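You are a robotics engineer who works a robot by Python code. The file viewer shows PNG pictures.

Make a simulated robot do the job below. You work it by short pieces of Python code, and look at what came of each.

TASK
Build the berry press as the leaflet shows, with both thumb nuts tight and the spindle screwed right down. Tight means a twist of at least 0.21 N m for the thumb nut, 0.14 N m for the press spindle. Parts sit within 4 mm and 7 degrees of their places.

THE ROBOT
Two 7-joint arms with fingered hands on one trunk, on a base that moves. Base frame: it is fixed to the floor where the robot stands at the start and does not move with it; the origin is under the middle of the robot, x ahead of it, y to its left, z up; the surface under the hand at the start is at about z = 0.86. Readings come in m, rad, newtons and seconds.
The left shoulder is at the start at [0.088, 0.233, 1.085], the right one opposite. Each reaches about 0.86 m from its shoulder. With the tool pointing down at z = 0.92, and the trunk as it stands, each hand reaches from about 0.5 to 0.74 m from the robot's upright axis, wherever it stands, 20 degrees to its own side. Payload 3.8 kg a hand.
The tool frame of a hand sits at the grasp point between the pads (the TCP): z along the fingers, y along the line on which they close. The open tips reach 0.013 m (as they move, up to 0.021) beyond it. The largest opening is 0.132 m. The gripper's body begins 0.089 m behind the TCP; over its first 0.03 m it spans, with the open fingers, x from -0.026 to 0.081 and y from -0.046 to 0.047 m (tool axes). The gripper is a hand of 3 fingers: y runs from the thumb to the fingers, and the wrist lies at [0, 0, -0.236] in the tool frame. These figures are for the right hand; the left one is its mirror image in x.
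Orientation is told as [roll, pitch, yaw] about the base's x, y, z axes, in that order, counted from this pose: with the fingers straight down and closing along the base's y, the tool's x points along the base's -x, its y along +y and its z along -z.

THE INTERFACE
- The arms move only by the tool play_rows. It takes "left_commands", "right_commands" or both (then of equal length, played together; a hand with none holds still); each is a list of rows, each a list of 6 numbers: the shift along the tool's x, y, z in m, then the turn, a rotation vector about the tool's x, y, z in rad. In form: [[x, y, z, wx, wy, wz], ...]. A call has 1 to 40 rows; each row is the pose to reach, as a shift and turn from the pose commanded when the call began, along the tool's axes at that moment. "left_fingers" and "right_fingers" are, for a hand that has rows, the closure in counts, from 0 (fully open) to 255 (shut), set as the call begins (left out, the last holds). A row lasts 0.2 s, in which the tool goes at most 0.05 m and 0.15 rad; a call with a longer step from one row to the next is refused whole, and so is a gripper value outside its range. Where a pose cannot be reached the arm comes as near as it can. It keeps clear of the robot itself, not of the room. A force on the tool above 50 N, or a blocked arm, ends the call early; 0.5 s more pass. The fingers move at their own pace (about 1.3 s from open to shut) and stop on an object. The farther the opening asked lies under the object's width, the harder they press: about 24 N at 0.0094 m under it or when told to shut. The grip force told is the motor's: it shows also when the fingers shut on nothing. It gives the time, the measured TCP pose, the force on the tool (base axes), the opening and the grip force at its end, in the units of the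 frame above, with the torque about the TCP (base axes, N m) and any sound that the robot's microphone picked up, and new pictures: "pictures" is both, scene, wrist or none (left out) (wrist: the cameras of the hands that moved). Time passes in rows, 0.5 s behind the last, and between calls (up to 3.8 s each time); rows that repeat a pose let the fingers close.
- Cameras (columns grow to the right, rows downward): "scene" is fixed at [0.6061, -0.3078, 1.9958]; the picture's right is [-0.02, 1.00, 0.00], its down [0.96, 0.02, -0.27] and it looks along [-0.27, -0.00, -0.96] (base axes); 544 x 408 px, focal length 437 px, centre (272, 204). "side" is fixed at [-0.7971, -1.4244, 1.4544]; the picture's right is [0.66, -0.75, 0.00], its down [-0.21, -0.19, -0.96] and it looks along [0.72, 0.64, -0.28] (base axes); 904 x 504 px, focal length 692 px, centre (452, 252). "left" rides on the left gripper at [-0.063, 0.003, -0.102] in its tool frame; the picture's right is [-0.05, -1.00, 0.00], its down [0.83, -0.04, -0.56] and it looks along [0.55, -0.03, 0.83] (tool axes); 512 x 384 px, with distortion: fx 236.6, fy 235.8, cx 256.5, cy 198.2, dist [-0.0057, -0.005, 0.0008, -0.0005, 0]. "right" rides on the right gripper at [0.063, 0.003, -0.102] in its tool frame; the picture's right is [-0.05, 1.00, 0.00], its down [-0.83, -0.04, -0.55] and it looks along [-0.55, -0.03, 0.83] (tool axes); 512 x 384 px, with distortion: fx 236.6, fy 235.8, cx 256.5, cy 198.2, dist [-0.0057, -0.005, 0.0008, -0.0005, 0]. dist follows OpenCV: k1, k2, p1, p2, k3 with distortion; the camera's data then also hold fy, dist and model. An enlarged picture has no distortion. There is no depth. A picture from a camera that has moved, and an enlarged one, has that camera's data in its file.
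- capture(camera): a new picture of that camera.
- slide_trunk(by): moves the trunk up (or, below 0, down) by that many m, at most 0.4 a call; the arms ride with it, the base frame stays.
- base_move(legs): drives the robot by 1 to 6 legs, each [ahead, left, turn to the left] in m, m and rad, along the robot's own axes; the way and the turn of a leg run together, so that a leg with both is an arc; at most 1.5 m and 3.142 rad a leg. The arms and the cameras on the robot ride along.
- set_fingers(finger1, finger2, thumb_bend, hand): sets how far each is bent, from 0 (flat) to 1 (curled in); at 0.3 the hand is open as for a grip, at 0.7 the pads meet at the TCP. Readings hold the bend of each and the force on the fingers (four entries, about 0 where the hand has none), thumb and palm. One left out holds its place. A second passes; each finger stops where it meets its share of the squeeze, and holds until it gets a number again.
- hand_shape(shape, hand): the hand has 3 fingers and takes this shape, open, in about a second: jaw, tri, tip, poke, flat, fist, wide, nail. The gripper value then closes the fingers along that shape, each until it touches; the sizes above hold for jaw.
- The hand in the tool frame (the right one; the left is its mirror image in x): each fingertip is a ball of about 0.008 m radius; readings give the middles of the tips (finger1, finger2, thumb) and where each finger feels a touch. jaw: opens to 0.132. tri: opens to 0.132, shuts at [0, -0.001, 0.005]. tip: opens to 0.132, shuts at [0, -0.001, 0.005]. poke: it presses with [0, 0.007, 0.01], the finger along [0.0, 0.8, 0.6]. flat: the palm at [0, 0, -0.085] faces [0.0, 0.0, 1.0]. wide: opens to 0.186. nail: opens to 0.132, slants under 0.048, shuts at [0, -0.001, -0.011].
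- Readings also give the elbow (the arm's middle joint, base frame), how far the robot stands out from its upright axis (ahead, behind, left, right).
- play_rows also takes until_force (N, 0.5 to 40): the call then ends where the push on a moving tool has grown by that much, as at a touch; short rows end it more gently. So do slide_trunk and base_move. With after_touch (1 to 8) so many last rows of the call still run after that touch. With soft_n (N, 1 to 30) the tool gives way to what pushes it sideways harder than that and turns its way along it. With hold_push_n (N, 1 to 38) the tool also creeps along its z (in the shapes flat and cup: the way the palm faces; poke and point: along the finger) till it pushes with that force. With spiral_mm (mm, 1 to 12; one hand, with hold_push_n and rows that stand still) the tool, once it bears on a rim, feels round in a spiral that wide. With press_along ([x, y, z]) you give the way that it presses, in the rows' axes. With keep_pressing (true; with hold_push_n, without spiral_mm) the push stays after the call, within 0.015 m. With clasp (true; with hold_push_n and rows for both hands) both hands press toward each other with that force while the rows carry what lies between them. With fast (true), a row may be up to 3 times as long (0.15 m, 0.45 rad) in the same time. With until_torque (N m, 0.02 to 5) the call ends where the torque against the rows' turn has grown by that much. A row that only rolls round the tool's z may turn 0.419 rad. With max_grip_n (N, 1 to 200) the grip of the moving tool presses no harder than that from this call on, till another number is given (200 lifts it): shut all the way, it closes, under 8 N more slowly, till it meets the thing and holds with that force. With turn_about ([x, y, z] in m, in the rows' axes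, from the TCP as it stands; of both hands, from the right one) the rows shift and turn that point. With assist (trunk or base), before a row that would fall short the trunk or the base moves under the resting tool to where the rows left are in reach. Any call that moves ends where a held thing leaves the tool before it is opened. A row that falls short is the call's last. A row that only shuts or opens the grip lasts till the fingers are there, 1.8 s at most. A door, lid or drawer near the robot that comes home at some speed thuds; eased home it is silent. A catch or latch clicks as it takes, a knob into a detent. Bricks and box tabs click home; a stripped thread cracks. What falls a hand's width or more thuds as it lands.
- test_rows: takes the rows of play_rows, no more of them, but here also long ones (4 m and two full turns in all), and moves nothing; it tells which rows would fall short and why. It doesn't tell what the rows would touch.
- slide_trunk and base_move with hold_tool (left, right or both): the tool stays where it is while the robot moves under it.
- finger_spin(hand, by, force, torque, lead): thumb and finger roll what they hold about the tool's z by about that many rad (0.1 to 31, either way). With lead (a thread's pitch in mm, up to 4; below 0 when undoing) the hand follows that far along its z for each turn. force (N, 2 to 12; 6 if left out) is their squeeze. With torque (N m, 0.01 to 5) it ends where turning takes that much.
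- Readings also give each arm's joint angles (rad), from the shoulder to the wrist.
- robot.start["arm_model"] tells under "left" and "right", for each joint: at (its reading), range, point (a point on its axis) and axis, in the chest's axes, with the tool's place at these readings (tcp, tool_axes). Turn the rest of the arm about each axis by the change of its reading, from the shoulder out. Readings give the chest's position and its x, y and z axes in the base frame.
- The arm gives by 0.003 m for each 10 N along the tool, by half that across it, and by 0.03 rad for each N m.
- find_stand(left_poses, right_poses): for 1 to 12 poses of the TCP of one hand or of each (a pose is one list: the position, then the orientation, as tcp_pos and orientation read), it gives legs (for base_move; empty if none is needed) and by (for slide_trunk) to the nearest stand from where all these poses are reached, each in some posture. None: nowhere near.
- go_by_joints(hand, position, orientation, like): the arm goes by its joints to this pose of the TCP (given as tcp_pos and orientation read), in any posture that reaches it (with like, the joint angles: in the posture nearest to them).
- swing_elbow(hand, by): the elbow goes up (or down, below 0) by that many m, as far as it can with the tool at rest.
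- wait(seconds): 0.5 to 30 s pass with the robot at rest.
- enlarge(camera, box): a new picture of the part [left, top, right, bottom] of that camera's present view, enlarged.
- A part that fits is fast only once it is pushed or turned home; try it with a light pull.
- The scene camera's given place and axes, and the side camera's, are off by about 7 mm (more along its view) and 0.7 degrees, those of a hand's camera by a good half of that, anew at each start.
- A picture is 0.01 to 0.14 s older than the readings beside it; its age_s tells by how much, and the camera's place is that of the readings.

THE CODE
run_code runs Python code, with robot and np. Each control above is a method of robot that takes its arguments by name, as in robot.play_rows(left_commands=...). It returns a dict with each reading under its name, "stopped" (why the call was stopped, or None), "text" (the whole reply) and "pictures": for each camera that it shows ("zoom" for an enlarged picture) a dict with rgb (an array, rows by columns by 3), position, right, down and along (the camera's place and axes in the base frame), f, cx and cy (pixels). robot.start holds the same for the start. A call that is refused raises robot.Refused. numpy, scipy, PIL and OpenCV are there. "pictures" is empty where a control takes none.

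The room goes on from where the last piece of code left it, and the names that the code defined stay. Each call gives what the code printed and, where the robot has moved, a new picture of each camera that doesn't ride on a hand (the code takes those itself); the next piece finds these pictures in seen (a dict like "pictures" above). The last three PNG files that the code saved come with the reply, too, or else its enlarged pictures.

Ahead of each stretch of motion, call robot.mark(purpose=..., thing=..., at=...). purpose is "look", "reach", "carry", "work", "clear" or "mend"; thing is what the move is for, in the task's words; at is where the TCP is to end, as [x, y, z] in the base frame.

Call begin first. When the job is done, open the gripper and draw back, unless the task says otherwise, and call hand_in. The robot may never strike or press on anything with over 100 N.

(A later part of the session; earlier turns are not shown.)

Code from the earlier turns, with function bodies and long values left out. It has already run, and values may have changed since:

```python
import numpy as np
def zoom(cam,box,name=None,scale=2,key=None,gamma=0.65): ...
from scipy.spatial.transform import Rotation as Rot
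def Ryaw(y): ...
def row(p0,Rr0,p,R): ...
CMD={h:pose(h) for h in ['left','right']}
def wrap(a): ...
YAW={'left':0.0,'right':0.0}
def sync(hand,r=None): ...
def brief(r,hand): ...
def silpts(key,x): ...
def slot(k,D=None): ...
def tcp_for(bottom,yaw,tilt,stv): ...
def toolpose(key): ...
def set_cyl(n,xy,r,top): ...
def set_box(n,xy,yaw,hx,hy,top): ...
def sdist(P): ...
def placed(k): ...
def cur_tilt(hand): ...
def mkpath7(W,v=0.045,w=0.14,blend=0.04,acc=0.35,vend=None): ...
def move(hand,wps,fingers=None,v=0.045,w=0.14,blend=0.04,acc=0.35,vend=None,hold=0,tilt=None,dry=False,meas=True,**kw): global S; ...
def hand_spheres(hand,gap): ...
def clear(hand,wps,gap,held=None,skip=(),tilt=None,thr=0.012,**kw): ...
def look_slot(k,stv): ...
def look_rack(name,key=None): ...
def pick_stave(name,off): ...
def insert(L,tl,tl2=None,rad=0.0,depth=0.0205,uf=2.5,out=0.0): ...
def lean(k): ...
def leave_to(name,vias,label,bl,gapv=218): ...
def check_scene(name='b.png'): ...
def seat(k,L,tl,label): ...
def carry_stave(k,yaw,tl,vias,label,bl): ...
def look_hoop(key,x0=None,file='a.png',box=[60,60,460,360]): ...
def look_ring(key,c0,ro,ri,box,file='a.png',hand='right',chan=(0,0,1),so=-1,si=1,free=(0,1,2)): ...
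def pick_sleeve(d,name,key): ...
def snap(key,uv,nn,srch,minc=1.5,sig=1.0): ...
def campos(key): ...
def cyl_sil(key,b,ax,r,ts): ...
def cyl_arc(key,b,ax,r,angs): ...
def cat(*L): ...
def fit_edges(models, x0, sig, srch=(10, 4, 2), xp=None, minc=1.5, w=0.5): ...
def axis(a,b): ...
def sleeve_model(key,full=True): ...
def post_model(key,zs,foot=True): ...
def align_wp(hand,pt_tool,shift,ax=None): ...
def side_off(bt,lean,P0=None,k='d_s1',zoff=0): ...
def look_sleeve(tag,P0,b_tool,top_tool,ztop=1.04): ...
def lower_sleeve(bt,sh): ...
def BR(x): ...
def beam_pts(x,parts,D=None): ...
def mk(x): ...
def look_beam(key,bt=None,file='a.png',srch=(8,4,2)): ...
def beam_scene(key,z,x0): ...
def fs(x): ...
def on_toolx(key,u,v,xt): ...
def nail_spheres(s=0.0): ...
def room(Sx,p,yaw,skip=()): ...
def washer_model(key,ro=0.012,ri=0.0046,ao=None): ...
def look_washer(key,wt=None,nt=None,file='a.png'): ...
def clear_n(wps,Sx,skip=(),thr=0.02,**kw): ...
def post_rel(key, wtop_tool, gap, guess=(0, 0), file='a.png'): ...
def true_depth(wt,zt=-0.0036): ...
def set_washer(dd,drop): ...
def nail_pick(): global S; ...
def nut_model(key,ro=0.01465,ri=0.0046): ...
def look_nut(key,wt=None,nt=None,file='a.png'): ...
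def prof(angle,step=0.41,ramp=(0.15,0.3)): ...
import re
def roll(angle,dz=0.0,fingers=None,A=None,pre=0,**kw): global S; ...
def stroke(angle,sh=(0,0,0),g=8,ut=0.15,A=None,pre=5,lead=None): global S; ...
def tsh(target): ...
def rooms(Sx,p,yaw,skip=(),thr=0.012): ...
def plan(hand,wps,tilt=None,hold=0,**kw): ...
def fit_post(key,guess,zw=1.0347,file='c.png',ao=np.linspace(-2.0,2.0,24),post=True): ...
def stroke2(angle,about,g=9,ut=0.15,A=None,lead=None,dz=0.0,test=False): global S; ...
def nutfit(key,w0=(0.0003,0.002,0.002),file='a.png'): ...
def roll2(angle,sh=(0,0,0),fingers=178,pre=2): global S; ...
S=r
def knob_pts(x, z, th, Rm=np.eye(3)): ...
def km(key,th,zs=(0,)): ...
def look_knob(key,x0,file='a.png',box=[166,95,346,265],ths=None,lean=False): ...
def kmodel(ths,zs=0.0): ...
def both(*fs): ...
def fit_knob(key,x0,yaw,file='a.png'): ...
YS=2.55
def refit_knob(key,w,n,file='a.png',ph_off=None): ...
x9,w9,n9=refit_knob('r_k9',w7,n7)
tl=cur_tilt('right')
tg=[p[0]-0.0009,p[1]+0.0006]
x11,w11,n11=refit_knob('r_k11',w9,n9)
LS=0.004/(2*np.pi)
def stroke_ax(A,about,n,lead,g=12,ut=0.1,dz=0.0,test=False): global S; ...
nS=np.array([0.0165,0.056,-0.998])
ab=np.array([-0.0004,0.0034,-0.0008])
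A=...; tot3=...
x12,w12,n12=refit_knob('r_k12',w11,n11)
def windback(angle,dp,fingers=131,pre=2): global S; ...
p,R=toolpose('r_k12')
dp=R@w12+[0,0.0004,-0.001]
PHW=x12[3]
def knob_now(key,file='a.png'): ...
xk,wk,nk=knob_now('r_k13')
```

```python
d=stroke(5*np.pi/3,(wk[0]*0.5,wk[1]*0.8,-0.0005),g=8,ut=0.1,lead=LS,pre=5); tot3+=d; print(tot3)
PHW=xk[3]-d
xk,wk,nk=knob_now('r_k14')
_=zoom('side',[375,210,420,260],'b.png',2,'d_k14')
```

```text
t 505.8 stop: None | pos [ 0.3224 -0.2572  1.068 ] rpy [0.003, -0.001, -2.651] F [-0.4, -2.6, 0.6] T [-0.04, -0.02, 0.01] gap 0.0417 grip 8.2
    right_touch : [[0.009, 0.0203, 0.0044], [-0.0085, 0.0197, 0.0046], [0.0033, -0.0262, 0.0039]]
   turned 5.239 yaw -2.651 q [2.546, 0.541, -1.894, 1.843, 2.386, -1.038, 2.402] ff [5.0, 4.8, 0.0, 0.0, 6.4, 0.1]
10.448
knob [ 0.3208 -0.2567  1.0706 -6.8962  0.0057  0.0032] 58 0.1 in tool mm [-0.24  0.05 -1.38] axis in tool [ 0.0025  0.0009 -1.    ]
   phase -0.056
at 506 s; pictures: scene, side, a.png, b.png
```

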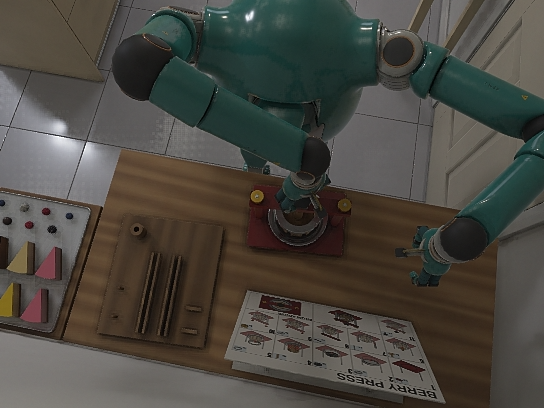

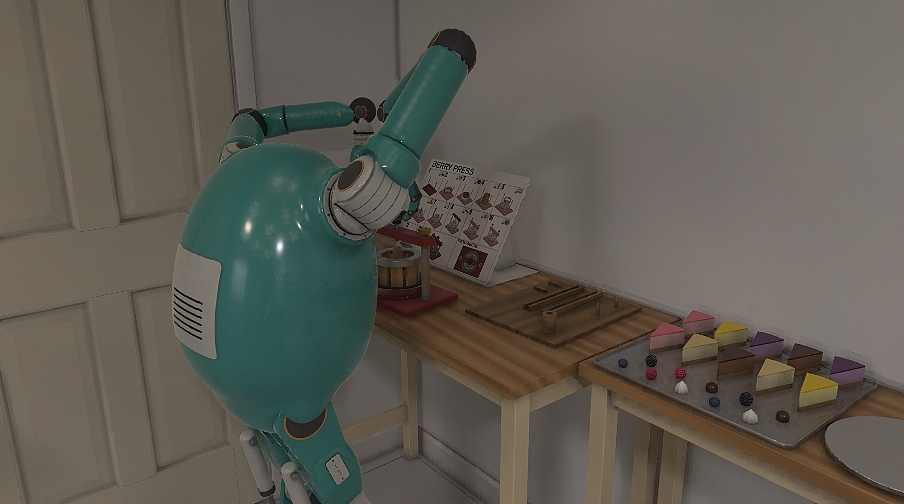

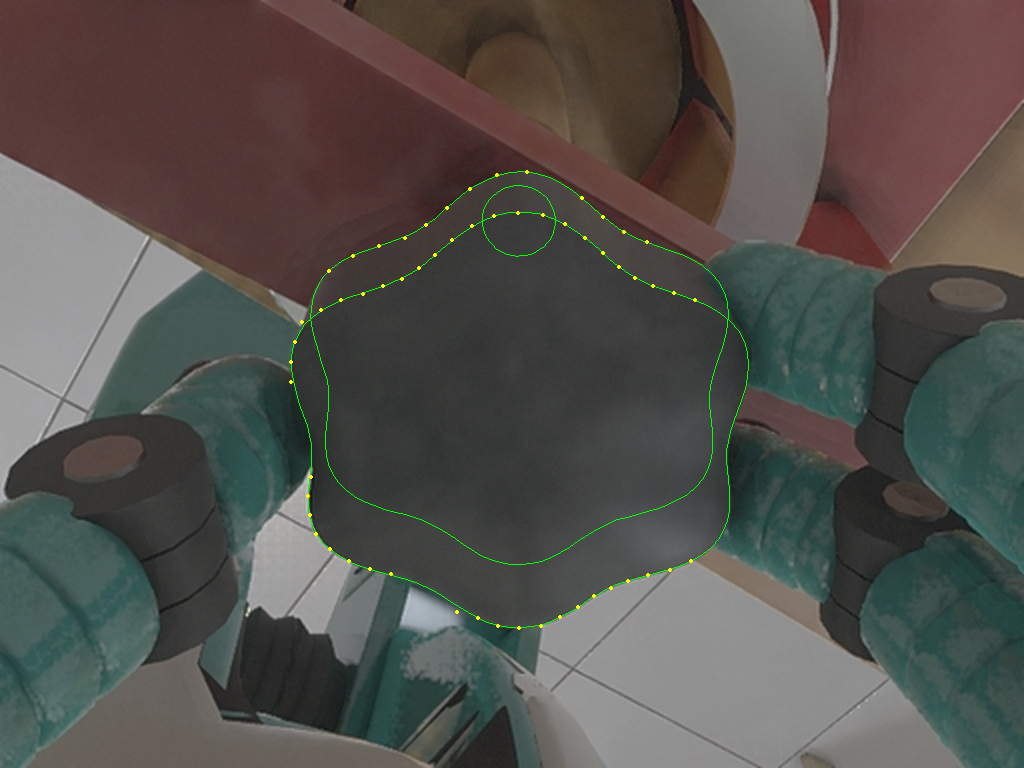

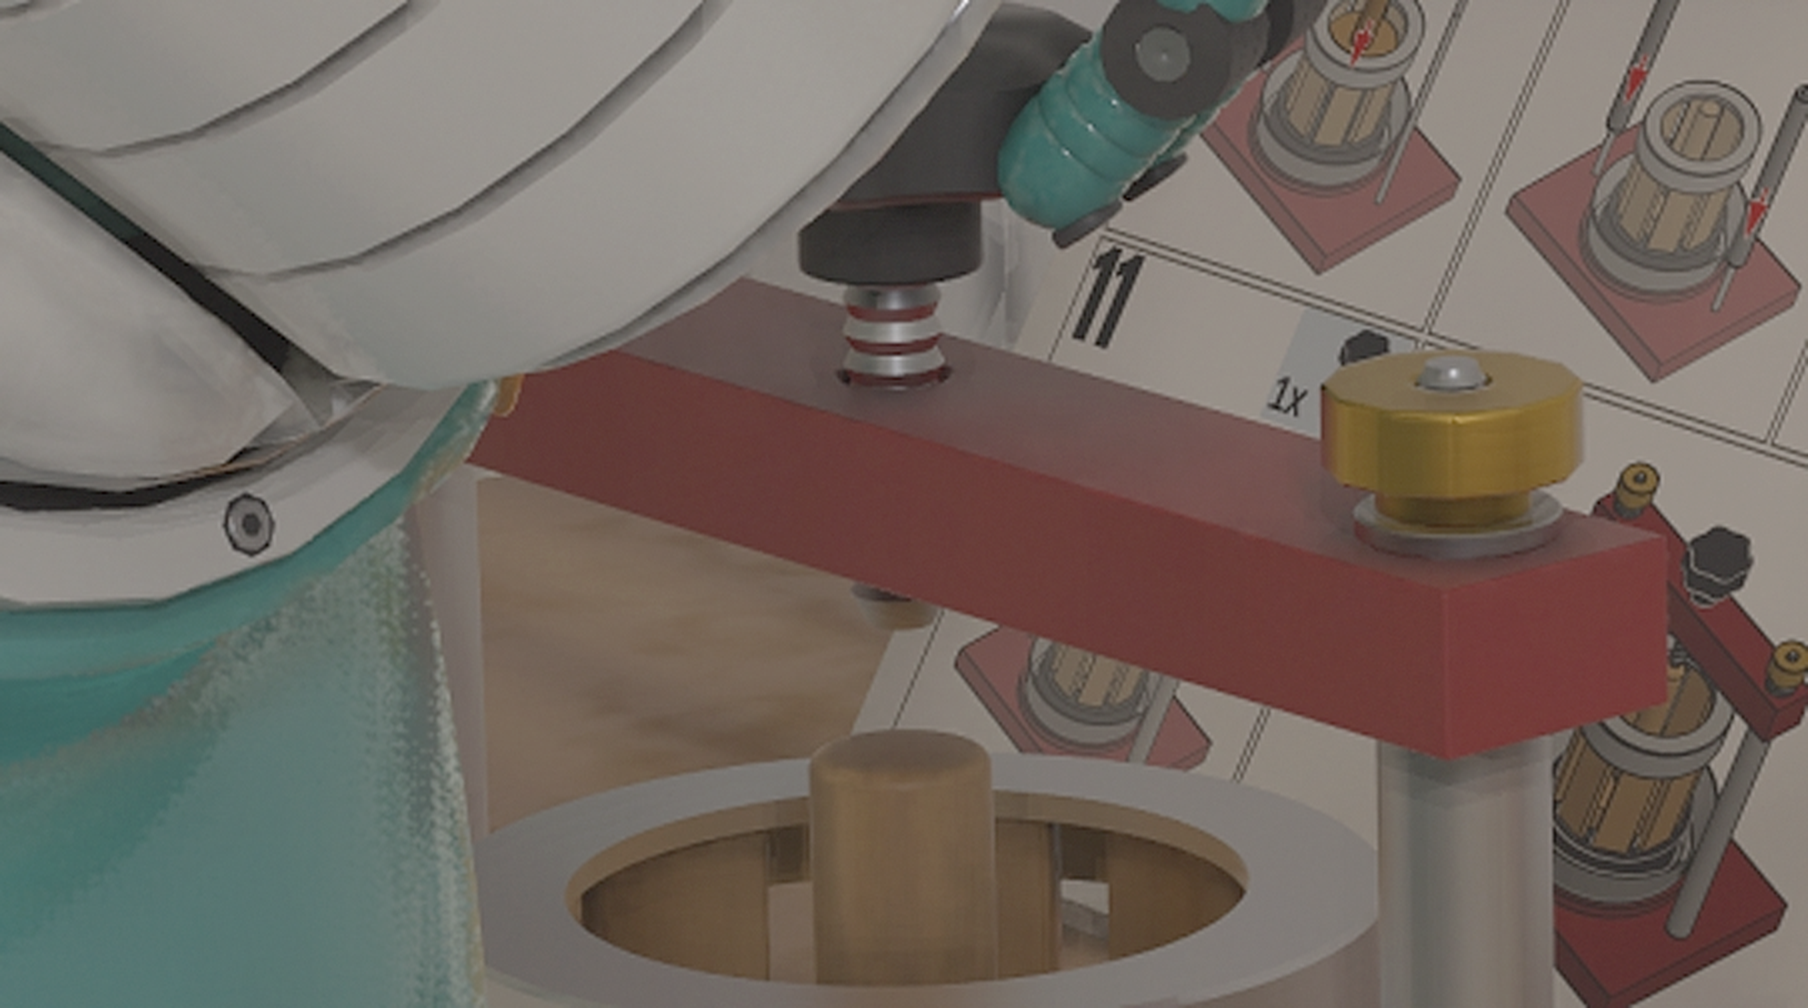

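```python
def spin_cycle(i,A=None,g=8,ut=0.1,back=5*np.pi/3):
    global PHW,xk,wk,nk,tot3
    PHW=xk[3]
    roll2(-back,(0,0,0),fingers=131,pre=2)
    xk,wk,nk=knob_now('r_ka%d'%i,'c.png')
    sh=(np.clip(wk[0]*0.5,-0.001,0.001),np.clip(wk[1]*0.8,-0.0015,0.0015),np.clip(wk[2]+0.0012,-0.0015,0.0015))
    d=stroke(back,sh,g=g,ut=ut,lead=LS,pre=5,A=A); tot3+=d; print('total',tot3)
    PHW=xk[3]-d; xk,wk,nk=knob_now('r_kb%d'%i)
for i in range(2):
    spin_cycle(i)
    if S['stopped']: break
_=zoom('side',[375,210,420,260],'b.png',2,'d_k15')
```

```text
t 510.5 stop: None | pos [ 0.3221 -0.2561  1.0687] rpy [-0.001, 0.003, 2.589] F [0.1, 0.5, -0.7] T [0.01, 0.0, -0.02] gap 0.0639 grip 0.1
   turned -5.24 yaw 2.589 q [1.915, 0.513, -1.18, 1.838, 1.831, -1.632, -2.482] ff [0.0, 0.1, 0.1, 0.0, 0.0, 0.1]
knob [ 0.3214 -0.2556  1.0703 -6.8942  0.0032 -0.004 ] 61 0.09 in tool mm [-0.    0.33 -1.25] axis in tool [ 0.0022 -0.0027 -1.    ]
   phase -0.058
 t 515.8 stop: None | pos [ 0.3231 -0.2563  1.0661] rpy [0.002, 0.001, -2.658] F [-0.7, -2.8, 0.9] T [-0.02, 0.01, 0.04] gap 0.0421 grip 8.5
    right_touch : [[0.009, 0.0209, 0.0053], [-0.0088, 0.0202, 0.0039], [0.0033, -0.0263, 0.0043]]
   turned 5.247 yaw -2.658 q [2.536, 0.543, -1.883, 1.848, 2.368, -1.042, 2.424] ff [5.4, 4.2, 0.0, 0.1, 6.6, 0.1]
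total 15.695
knob [  0.3223  -0.2566   1.0675 -12.1615   0.0043  -0.0005] 59 0.13 in tool mm [-0.12  0.02 -1.15] axis in tool [-0.0008  0.0047 -1.    ]
   phase -0.079
 t 520.5 stop: None | pos [ 0.3229 -0.2565  1.0648] rpy [-0.002, 0.002, 2.584] F [0.0, 0.0, 0.3] T [0.01, 0.0, 0.0] gap 0.0643 grip 0.0
   turned -5.242 yaw 2.584 q [1.904, 0.513, -1.18, 1.843, 1.822, -1.632, -2.475] ff [0.1, 0.1, 0.1, 0.1, 0.0, 0.1]
knob [  0.3213  -0.2545   1.068  -12.1587   0.0013  -0.004 ] 62 0.08 in tool mm [-0.94 -0.17 -1.7 ] axis in tool [-0.0015 -0.     -1.    ]
   phase -0.082
 t 526.4 stop: None | pos [ 0.3218 -0.257   1.0616] rpy [0.005, 0.004, -2.653] F [0.6, -3.3, 0.3] T [-0.01, 0.0, 0.02] gap 0.0406 grip 8.2
    right_touch : [[0.0095, 0.0209, 0.0064], [-0.0083, 0.0195, 0.0048], [0.0034, -0.0261, 0.0036]]
   turned 5.237 yaw -2.653 q [2.496, 0.543, -1.862, 1.85, 2.328, -1.047, 2.445] ff [5.6, 4.5, 0.1, 0.0, 6.2, 0.0]
total 20.932000000000002
knob [  0.3225  -0.2575   1.0639 -17.4113   0.0074   0.0034] 61 0.12 in tool mm [ 0.03  0.03 -0.81] axis in tool [ 0.0057  0.0043 -1.    ]
   phase -0.097
at 526 s; pictures: scene, side, c.png, a.png, b.png
```

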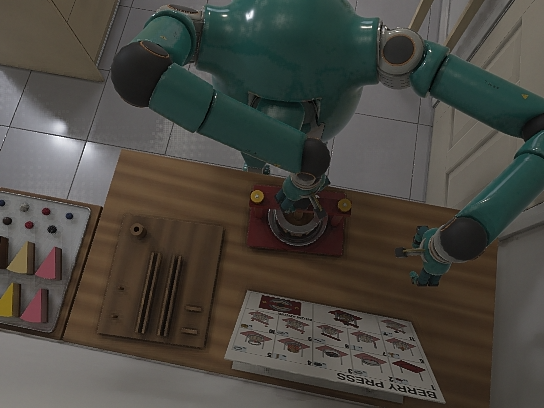

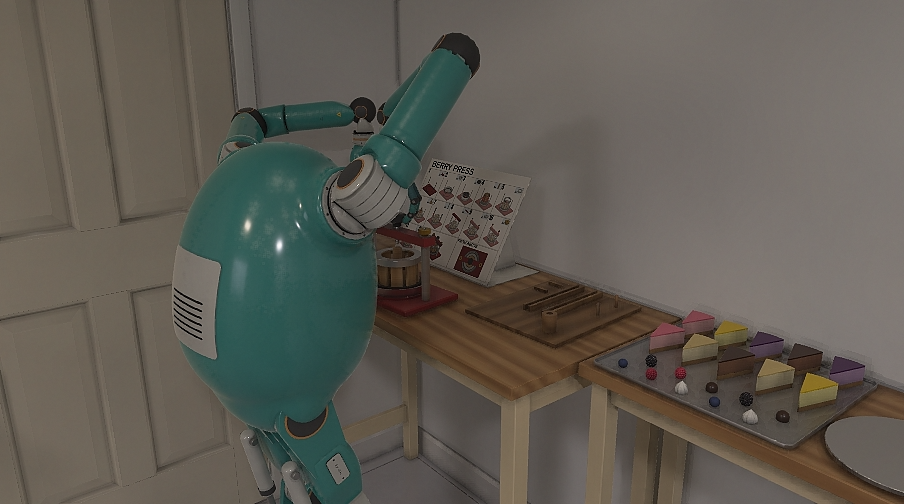

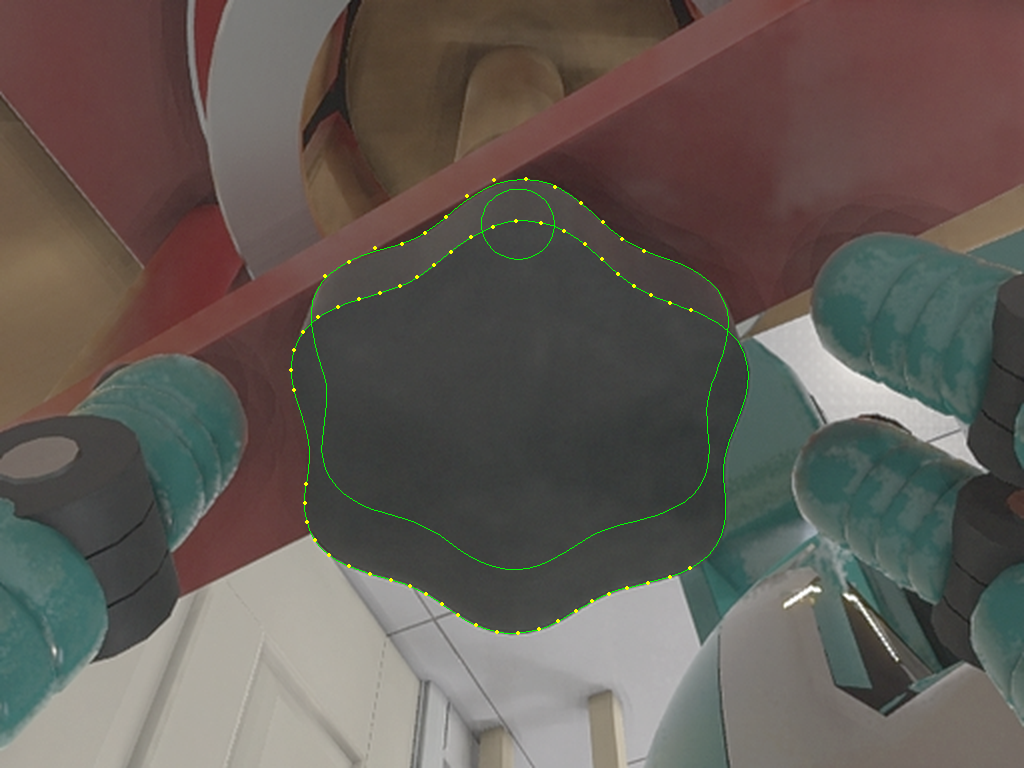

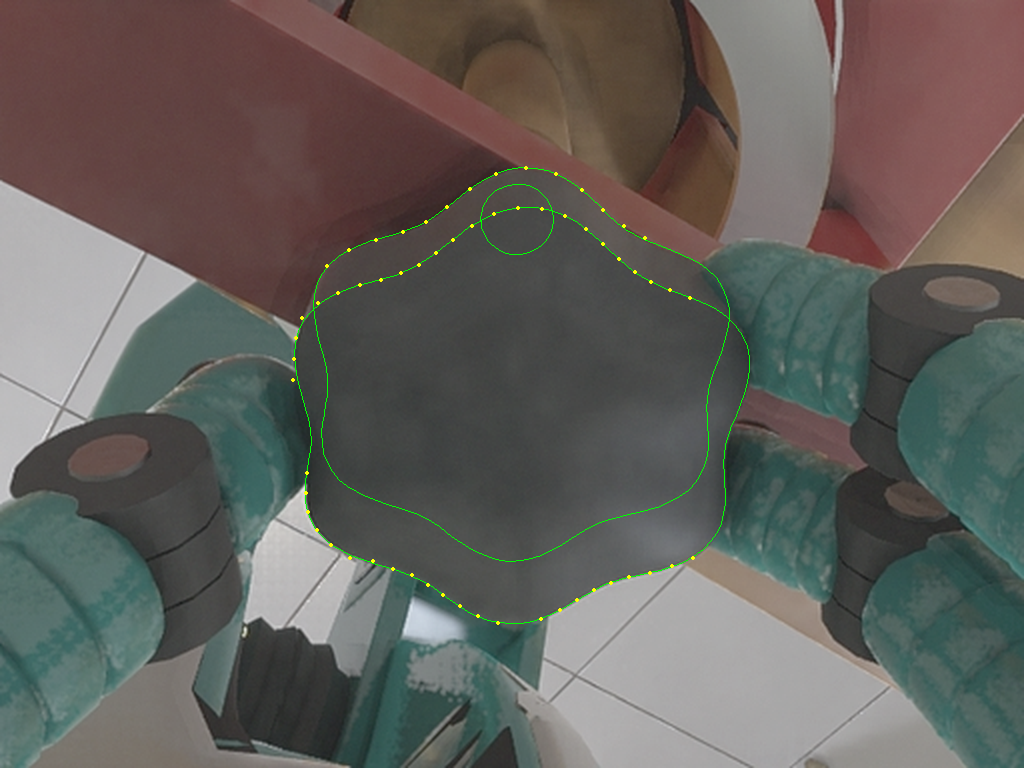

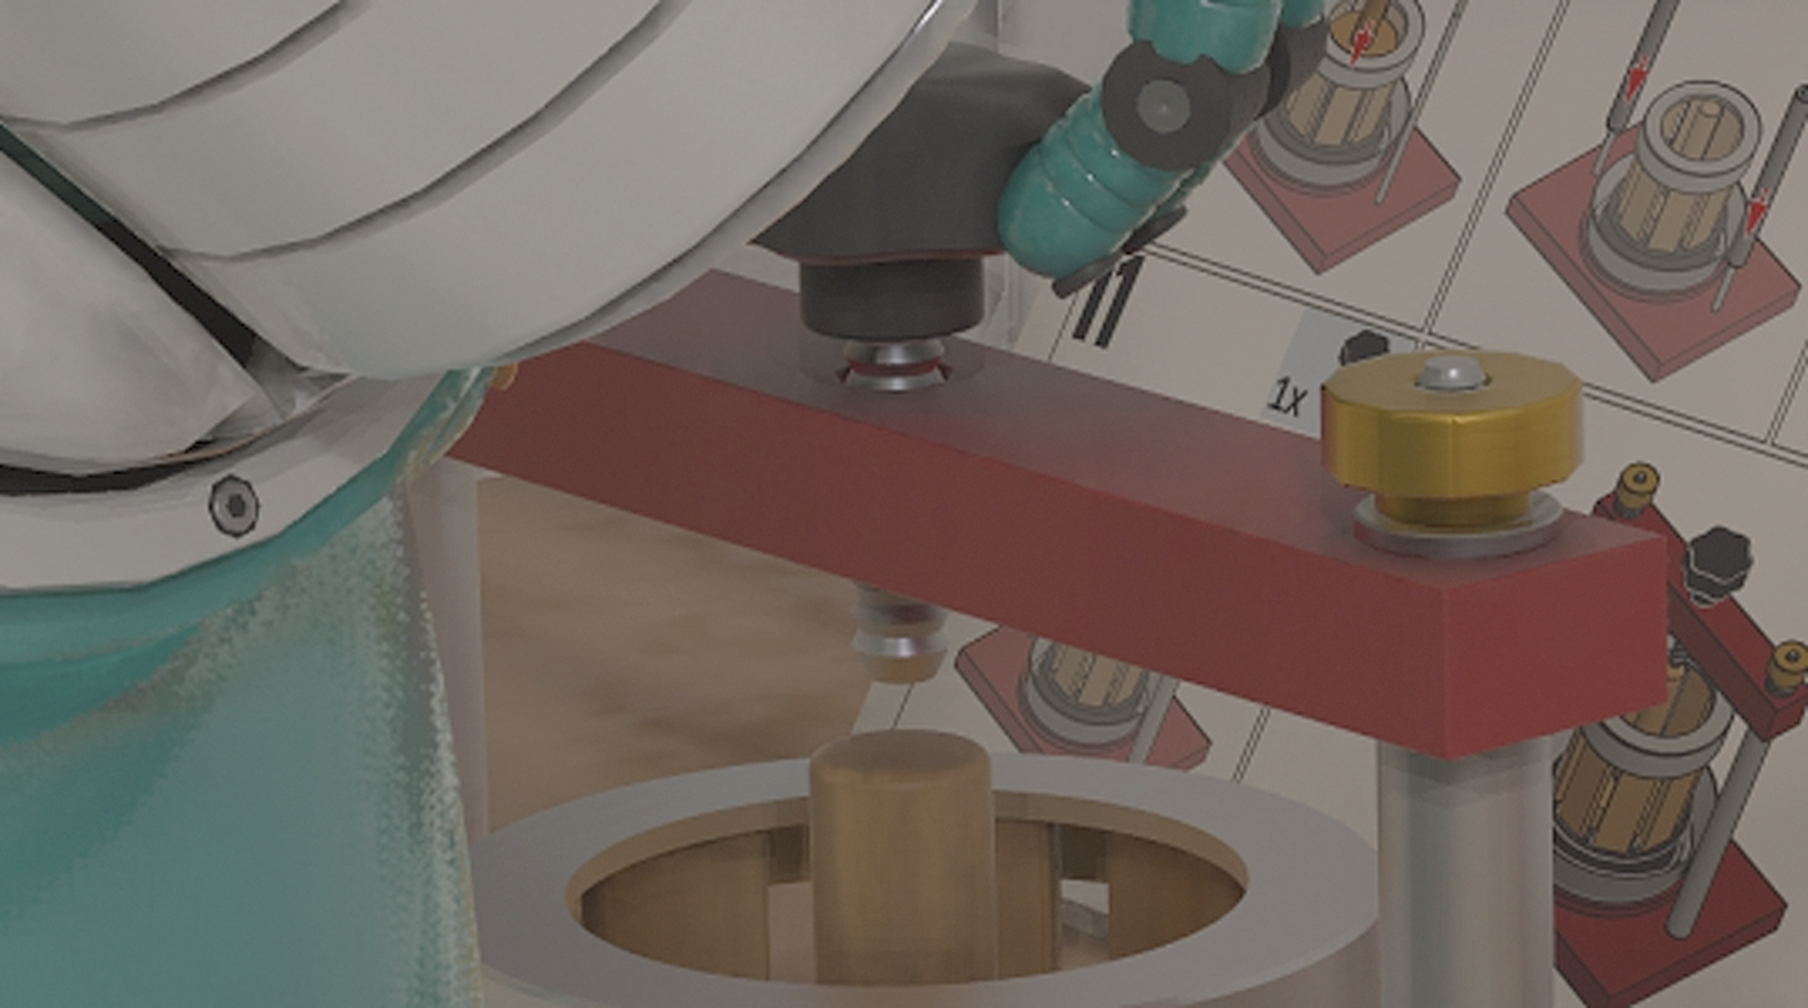

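```python
spin_cycle(2)
_=zoom('side',[375,210,420,260],'b.png',2,'d_k16')
```

```text
t 531.1 stop: None | pos [ 0.3229 -0.2562  1.062 ] rpy [0.0, 0.006, 2.589] F [-0.9, 1.3, 0.2] T [0.01, 0.01, -0.02] gap 0.0639 grip 0.0
   turned -5.242 yaw 2.589 q [1.906, 0.508, -1.185, 1.843, 1.82, -1.63, -2.477] ff [0.0, 0.0, 0.0, 0.0, 0.0, 0.1]
knob [  0.3218  -0.2542   1.0645 -17.4102  -0.0004  -0.0036] 61 0.1 in tool mm [ 0.08 -0.01 -1.03] axis in tool [-0.0002  0.0022 -1.    ]
   phase -0.102
 t 536.4 stop: None | pos [ 0.3219 -0.2568  1.0589] rpy [0.003, 0.002, -2.655] F [-1.0, -3.6, 0.2] T [-0.03, 0.0, 0.1] gap 0.0409 grip 7.3
    right_touch : [[0.0091, 0.0218, 0.0051], [-0.0084, 0.0211, 0.0053], [0.0032, -0.0246, 0.0042]]
   turned 5.244 yaw -2.655 q [2.461, 0.541, -1.845, 1.847, 2.306, -1.056, 2.459] ff [4.8, 4.1, 0.0, 0.1, 6.3, 0.0]
total 26.176000000000002
knob [  0.3212  -0.2573   1.0612 -22.6596   0.0053   0.0009] 61 0.1 in tool mm [ 0.26  0.42 -0.66] axis in tool [ 0.0011  0.0026 -1.    ]
   phase -0.108
at 536 s; pictures: scene, side, c.png, a.png, b.png
```

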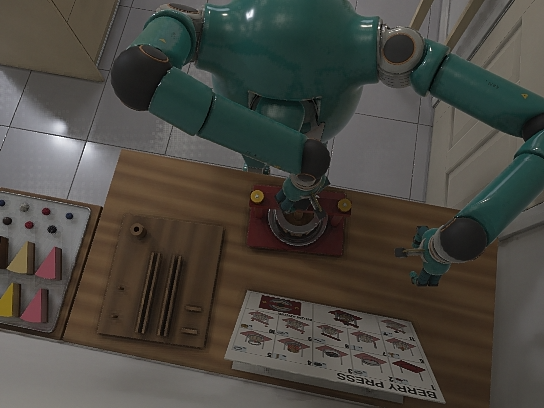

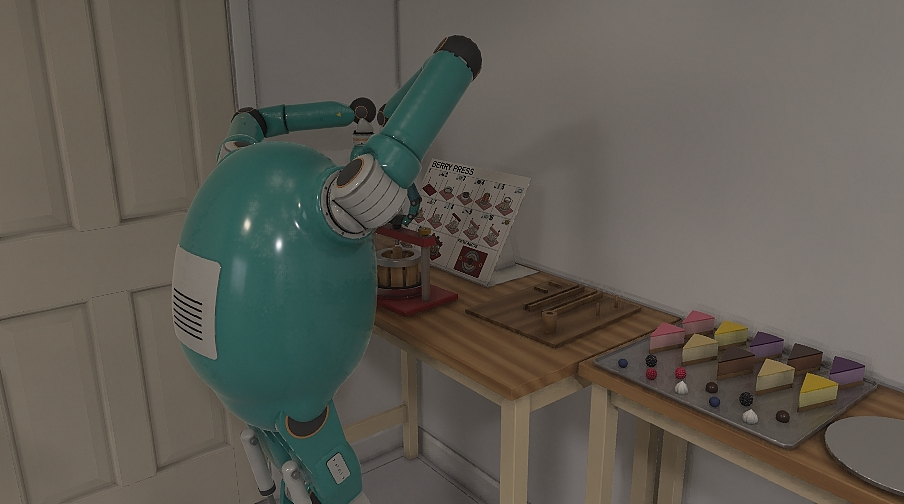

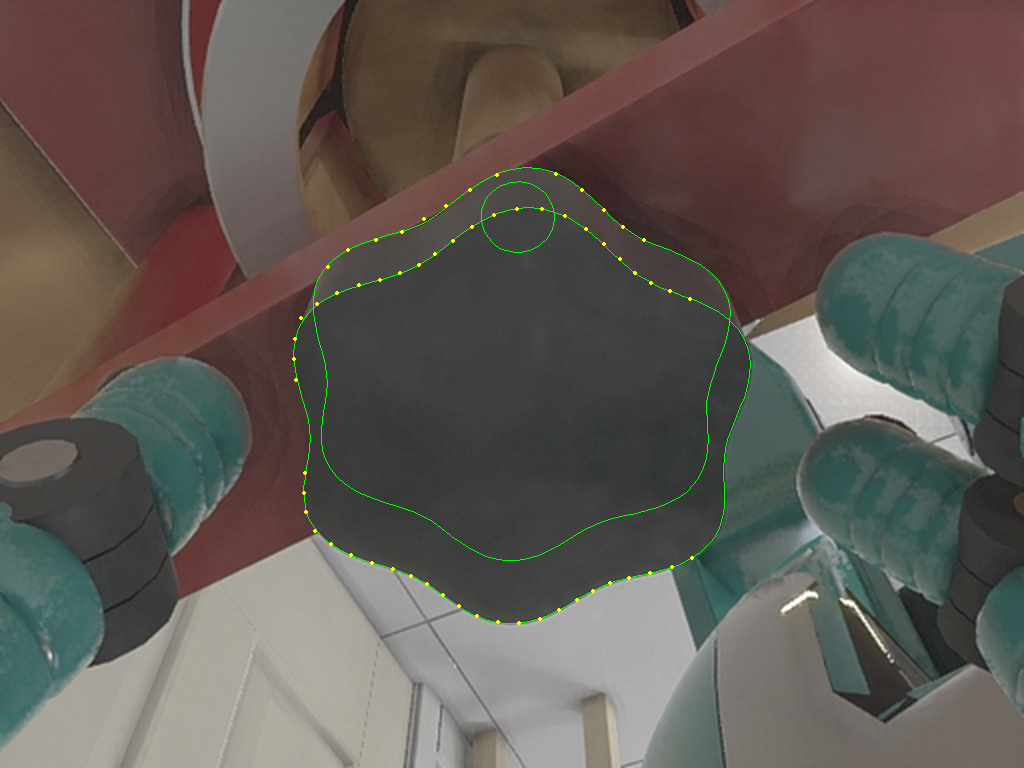

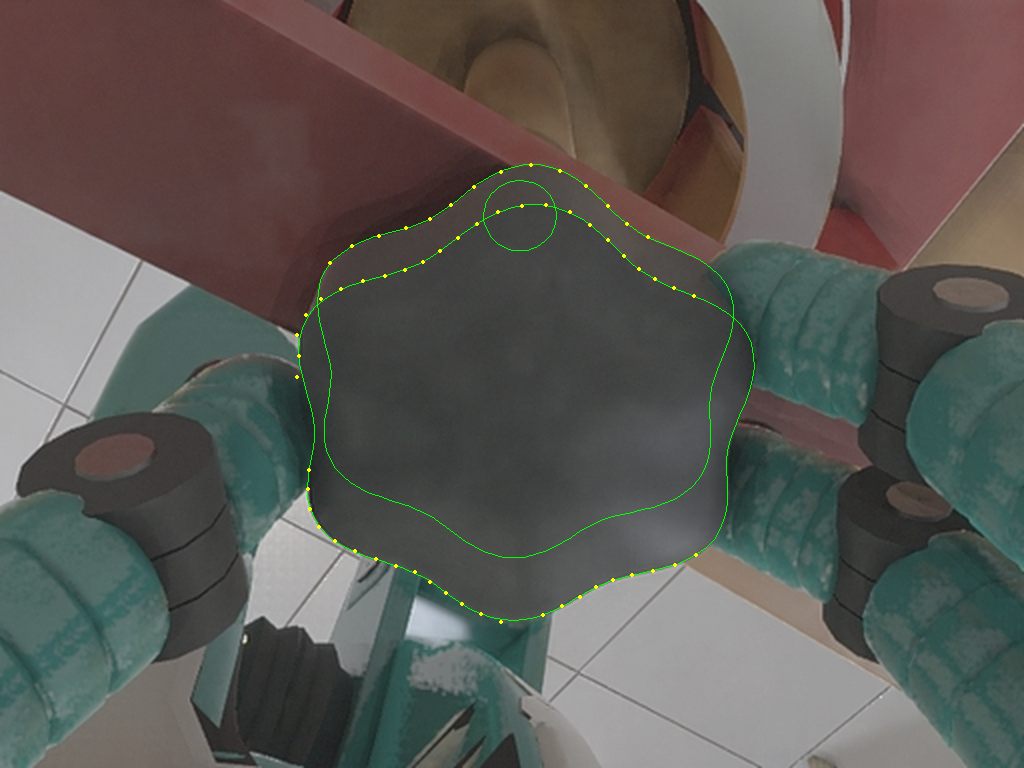

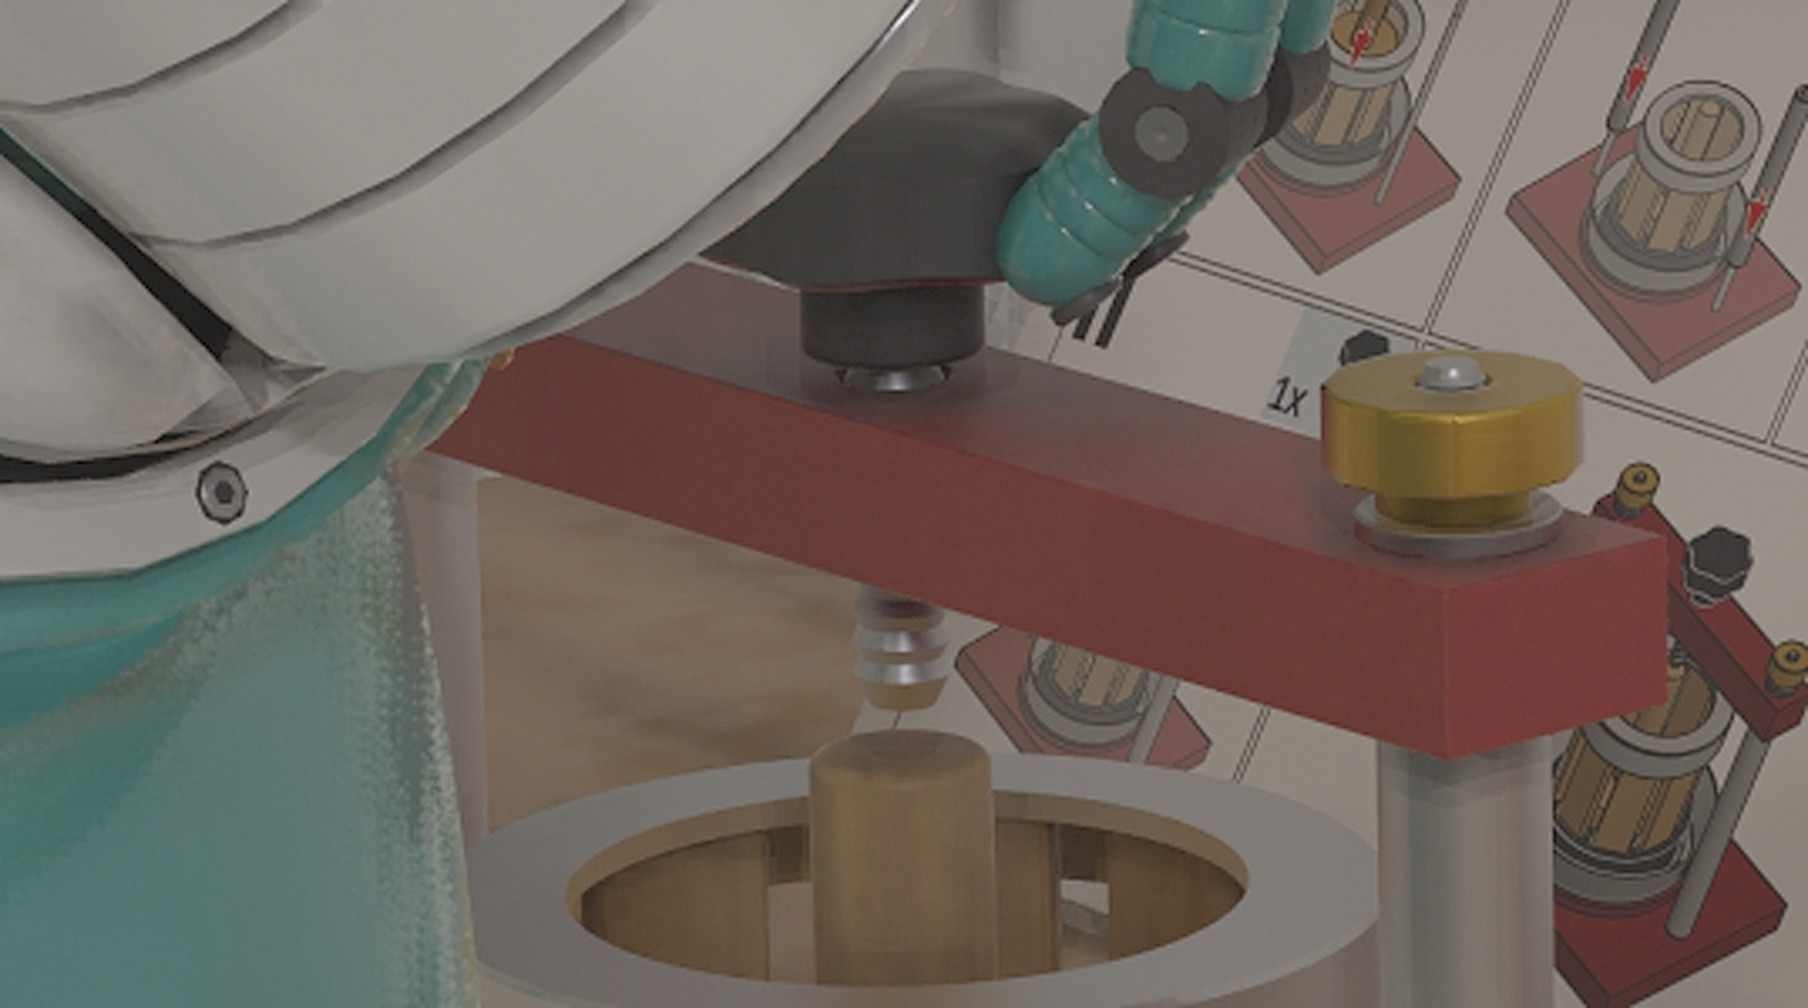

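```python
A=np.cumsum([0.15,0.3]+[0.4]*8+[0.3,0.25]+[0.18]*5+[0.1]); print(A[-1])
spin_cycle(3,A=A,back=5.17)
_=zoom('side',[375,210,420,260],'b.png',2,'d_k17')
```

```text
5.1999999999999975
 t 541.0 stop: None | pos [ 0.3221 -0.2555  1.0593] rpy [-0.004, 0.001, 2.522] F [0.4, -0.1, 0.2] T [-0.01, -0.01, 0.03] gap 0.0641 grip 0.1
   turned -5.177 yaw 2.522 q [1.892, 0.51, -1.187, 1.848, 1.81, -1.623, -2.41] ff [0.0, 0.1, 0.0, 0.1, 0.0, 0.0]
knob [  0.3211  -0.254    1.0603 -22.6393   0.0048  -0.0016] 62 0.11 in tool mm [-0.29  0.03 -0.71] axis in tool [ 0.0001 -0.0046 -1.    ]
   phase -0.029
 t 546.8 stop: stopped in row 23 (right hand): the torque grew by the amount asked; the commanded pose is now the measured one | pos [ 0.3219 -0.2588  1.0548] rpy [0.004, 0.0, -2.454] F [-1.9, -3.6, -0.4] T [-0.03, -0.01, -0.05] gap 0.0407 grip 8.5
    right_touch : [[0.0087, 0.0197, 0.0062], [-0.0081, 0.0187, 0.0054], [0.003, -0.0256, 0.0033]]
   turned 4.976 yaw -2.454 q [2.402, 0.553, -1.789, 1.854, 2.234, -1.094, 2.309] ff [4.2, 4.5, 0.0, 0.0, 5.3, 0.0]
total 31.152
knob [  0.3212  -0.2564   1.0578 -27.7139   0.0026   0.0025] 62 0.18 in tool mm [ 1.11 -0.77 -1.61] axis in tool [ 0.0009  0.0037 -1.    ]
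   phase -0.127
at 547 s; pictures: scene, side, c.png, a.png, b.png
```

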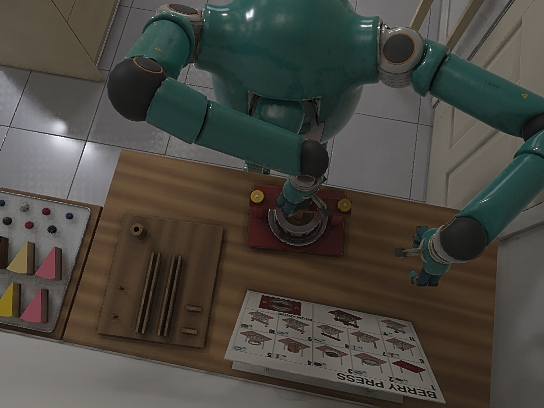

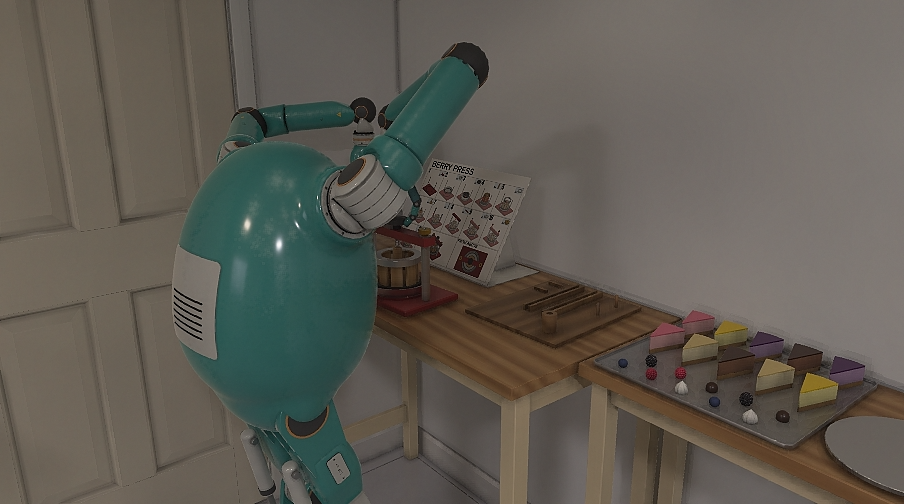

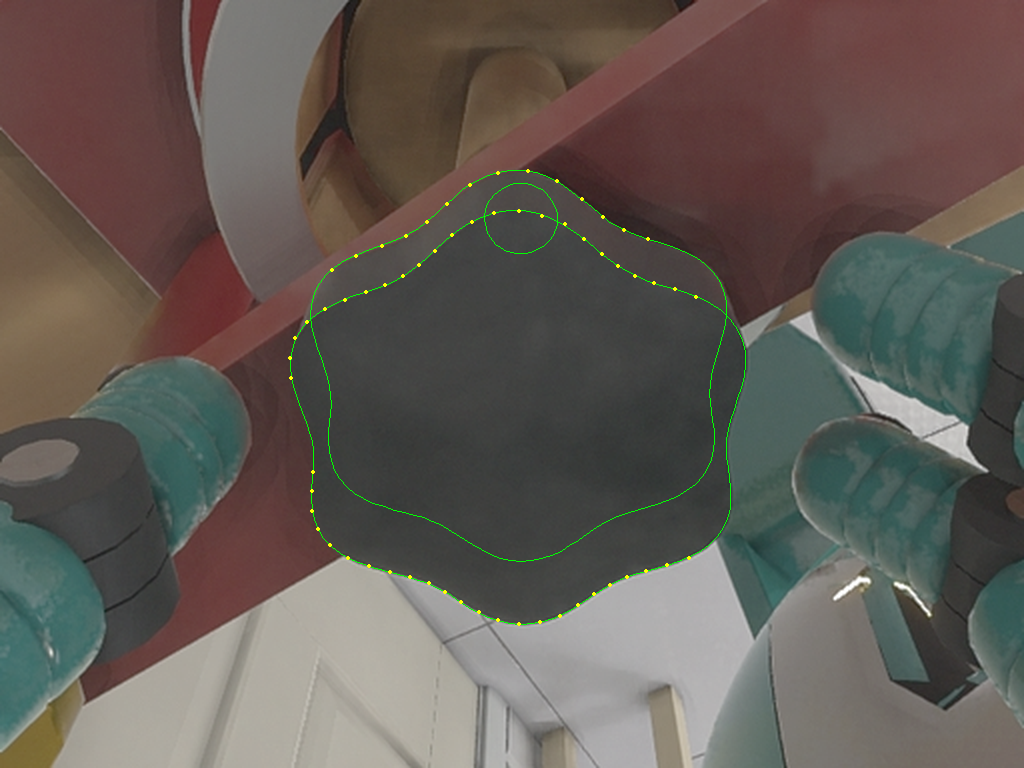

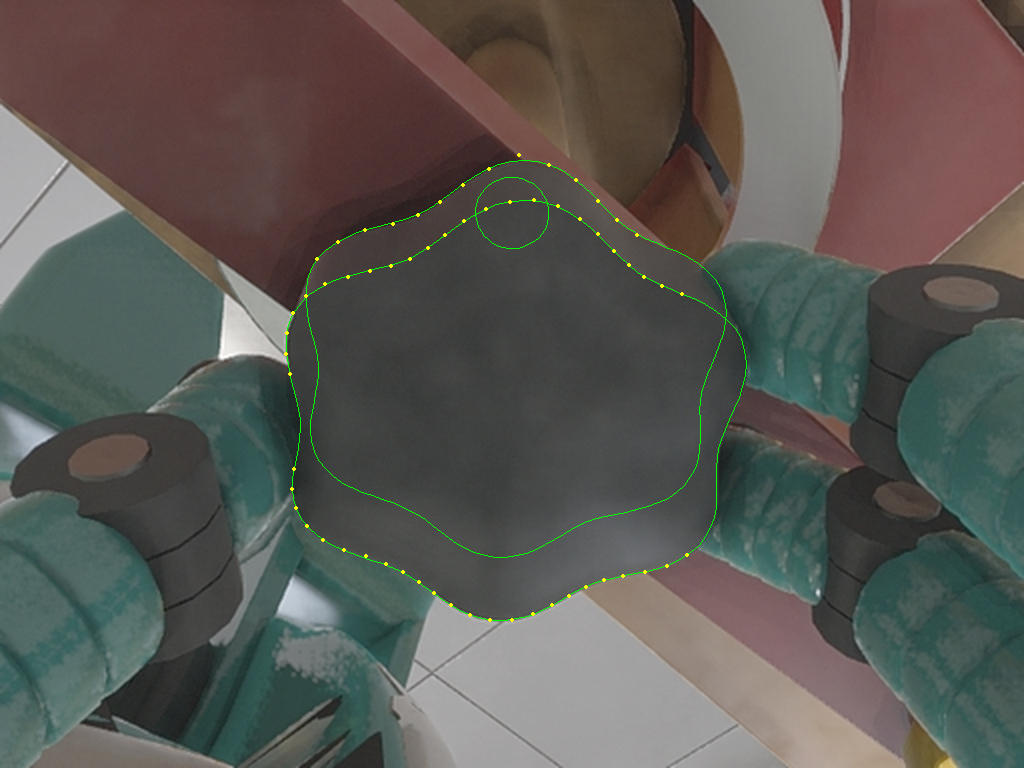

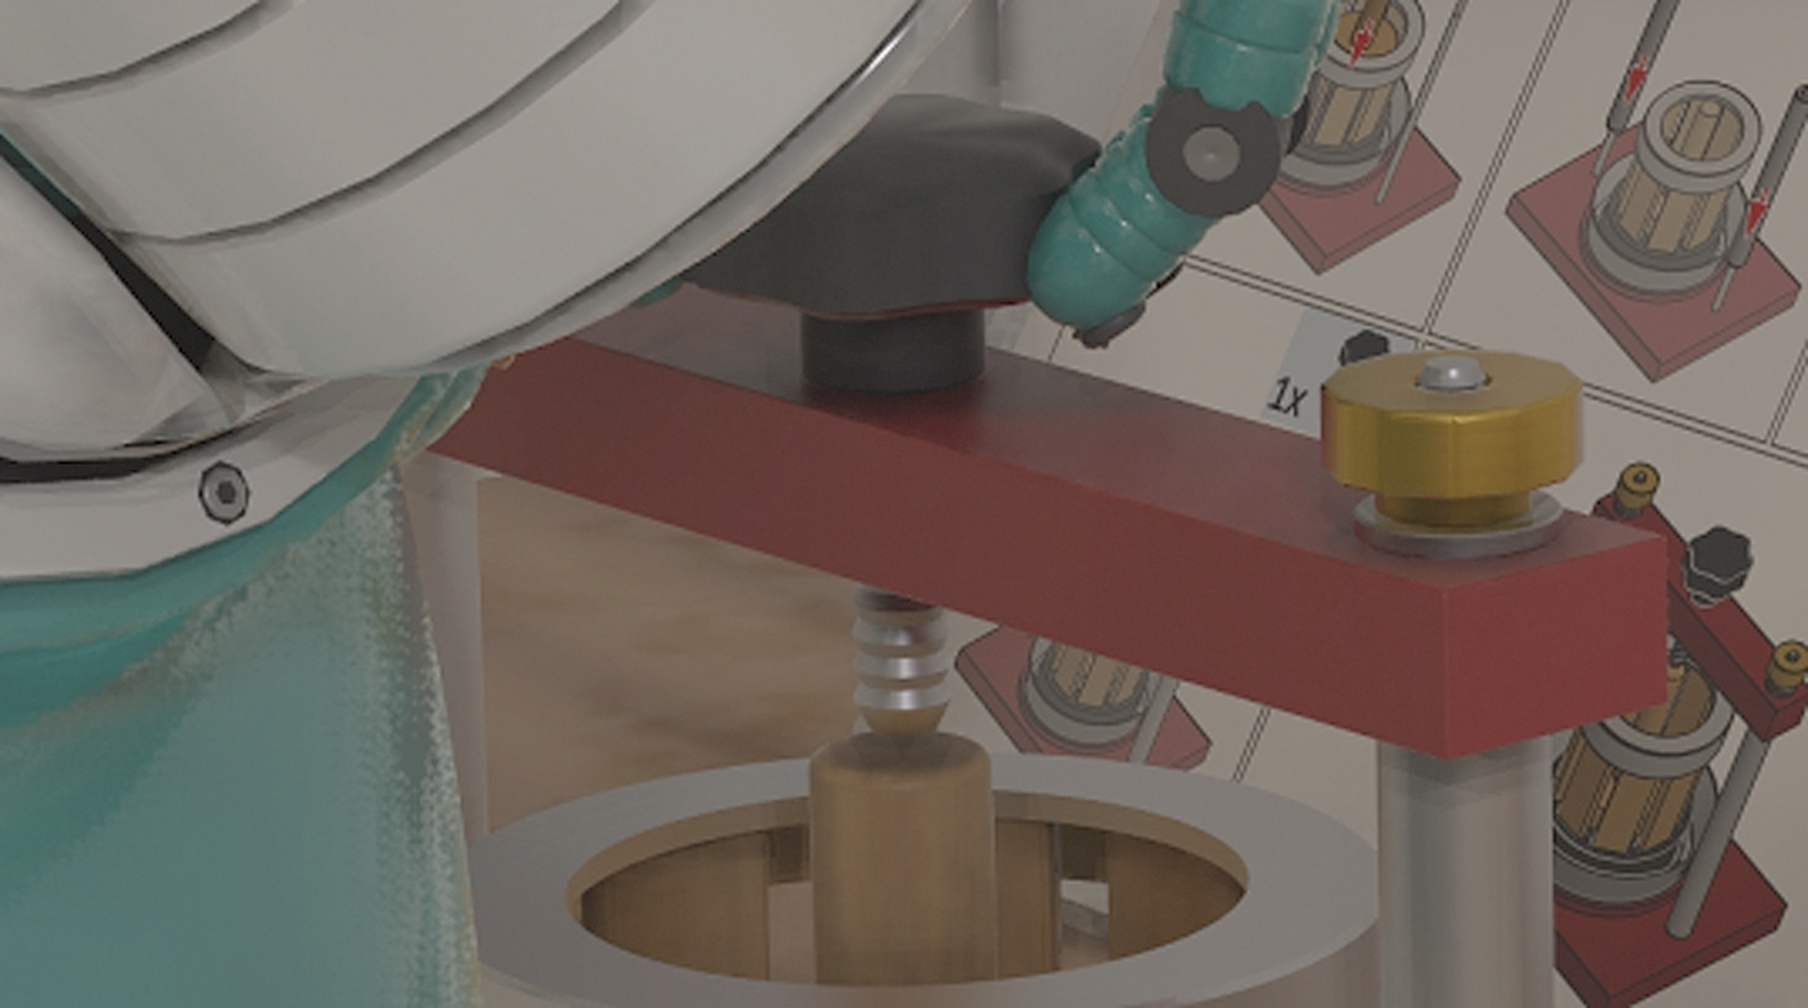

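```python
A=np.cumsum([0.05]*12)
d=stroke(0,(0,0,0),g=12,ut=0.26,A=A,pre=1,lead=LS*0.5); tot3+=d; print(tot3)
print(S['text'][-700:])
PHW=xk[3]-d; xk,wk,nk=knob_now('r_k18')
_=zoom('side',[375,210,420,260],'b.png',2,'d_k18')
```

```text
t 548.8 stop: stopped in row 6 (right hand): the torque grew by the amount asked; the commanded pose is now the measured one | pos [ 0.3215 -0.2584  1.0538] rpy [0.012, -0.005, -2.63] F [-1.6, -1.4, -0.3] T [-0.02, -0.01, 0.18] gap 0.0395 grip 11.8
    right_touch : [[0.0091, 0.0209, 0.006], [-0.0079, 0.019, 0.0055], [0.0028, -0.0264, 0.0044]]
   turned 0.176 yaw -2.63 q [2.426, 0.543, -1.815, 1.852, 2.262, -1.08, 2.468] ff [7.5, 4.7, 0.0, 0.0, 11.0, 0.0]
31.328
1, 0.005], [-0.0002, -0.0323, 0.004]]
right_touch: [[0.0091, 0.0209, 0.006], [-0.0079, 0.019, 0.0055], [0.0028, -0.0264, 0.0044]]
right_joint angles: [2.426, 0.543, -1.815, 1.852, 2.262, -1.08, 2.468]
right_elbow: [0.2537, -0.5179, 1.4147]
right joints allow a turn about the tool's z of: [0.873, -5.76]
trunk travel left (down, up): [-0.477, 0.004]
robot x, y, heading: [-0.0022, -0.2896, -0.077]
stands out: [0.5, 0.28, 0.577, 0.298]
chest position: [-0.0132, -0.2869, 1.1813]
chest axes: [[0.9871, -0.0744, -0.1419], [0.0752, 0.9972, -0.0001], [0.1415, -0.0106, 0.9899]]
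stops so far: 1
stopped in row 6 (right hand): the torque grew by the amount asked; the commanded pose is now the measured one
knob [  0.3214  -0.2567   1.0586 -27.8513   0.0049   0.0022] 61 0.11 in tool mm [ 1.23 -0.75 -1.58] axis in tool [-0.0028  0.0099 -0.9999]
   phase -0.089
at 549 s; pictures: scene, side, a.png, b.png
```

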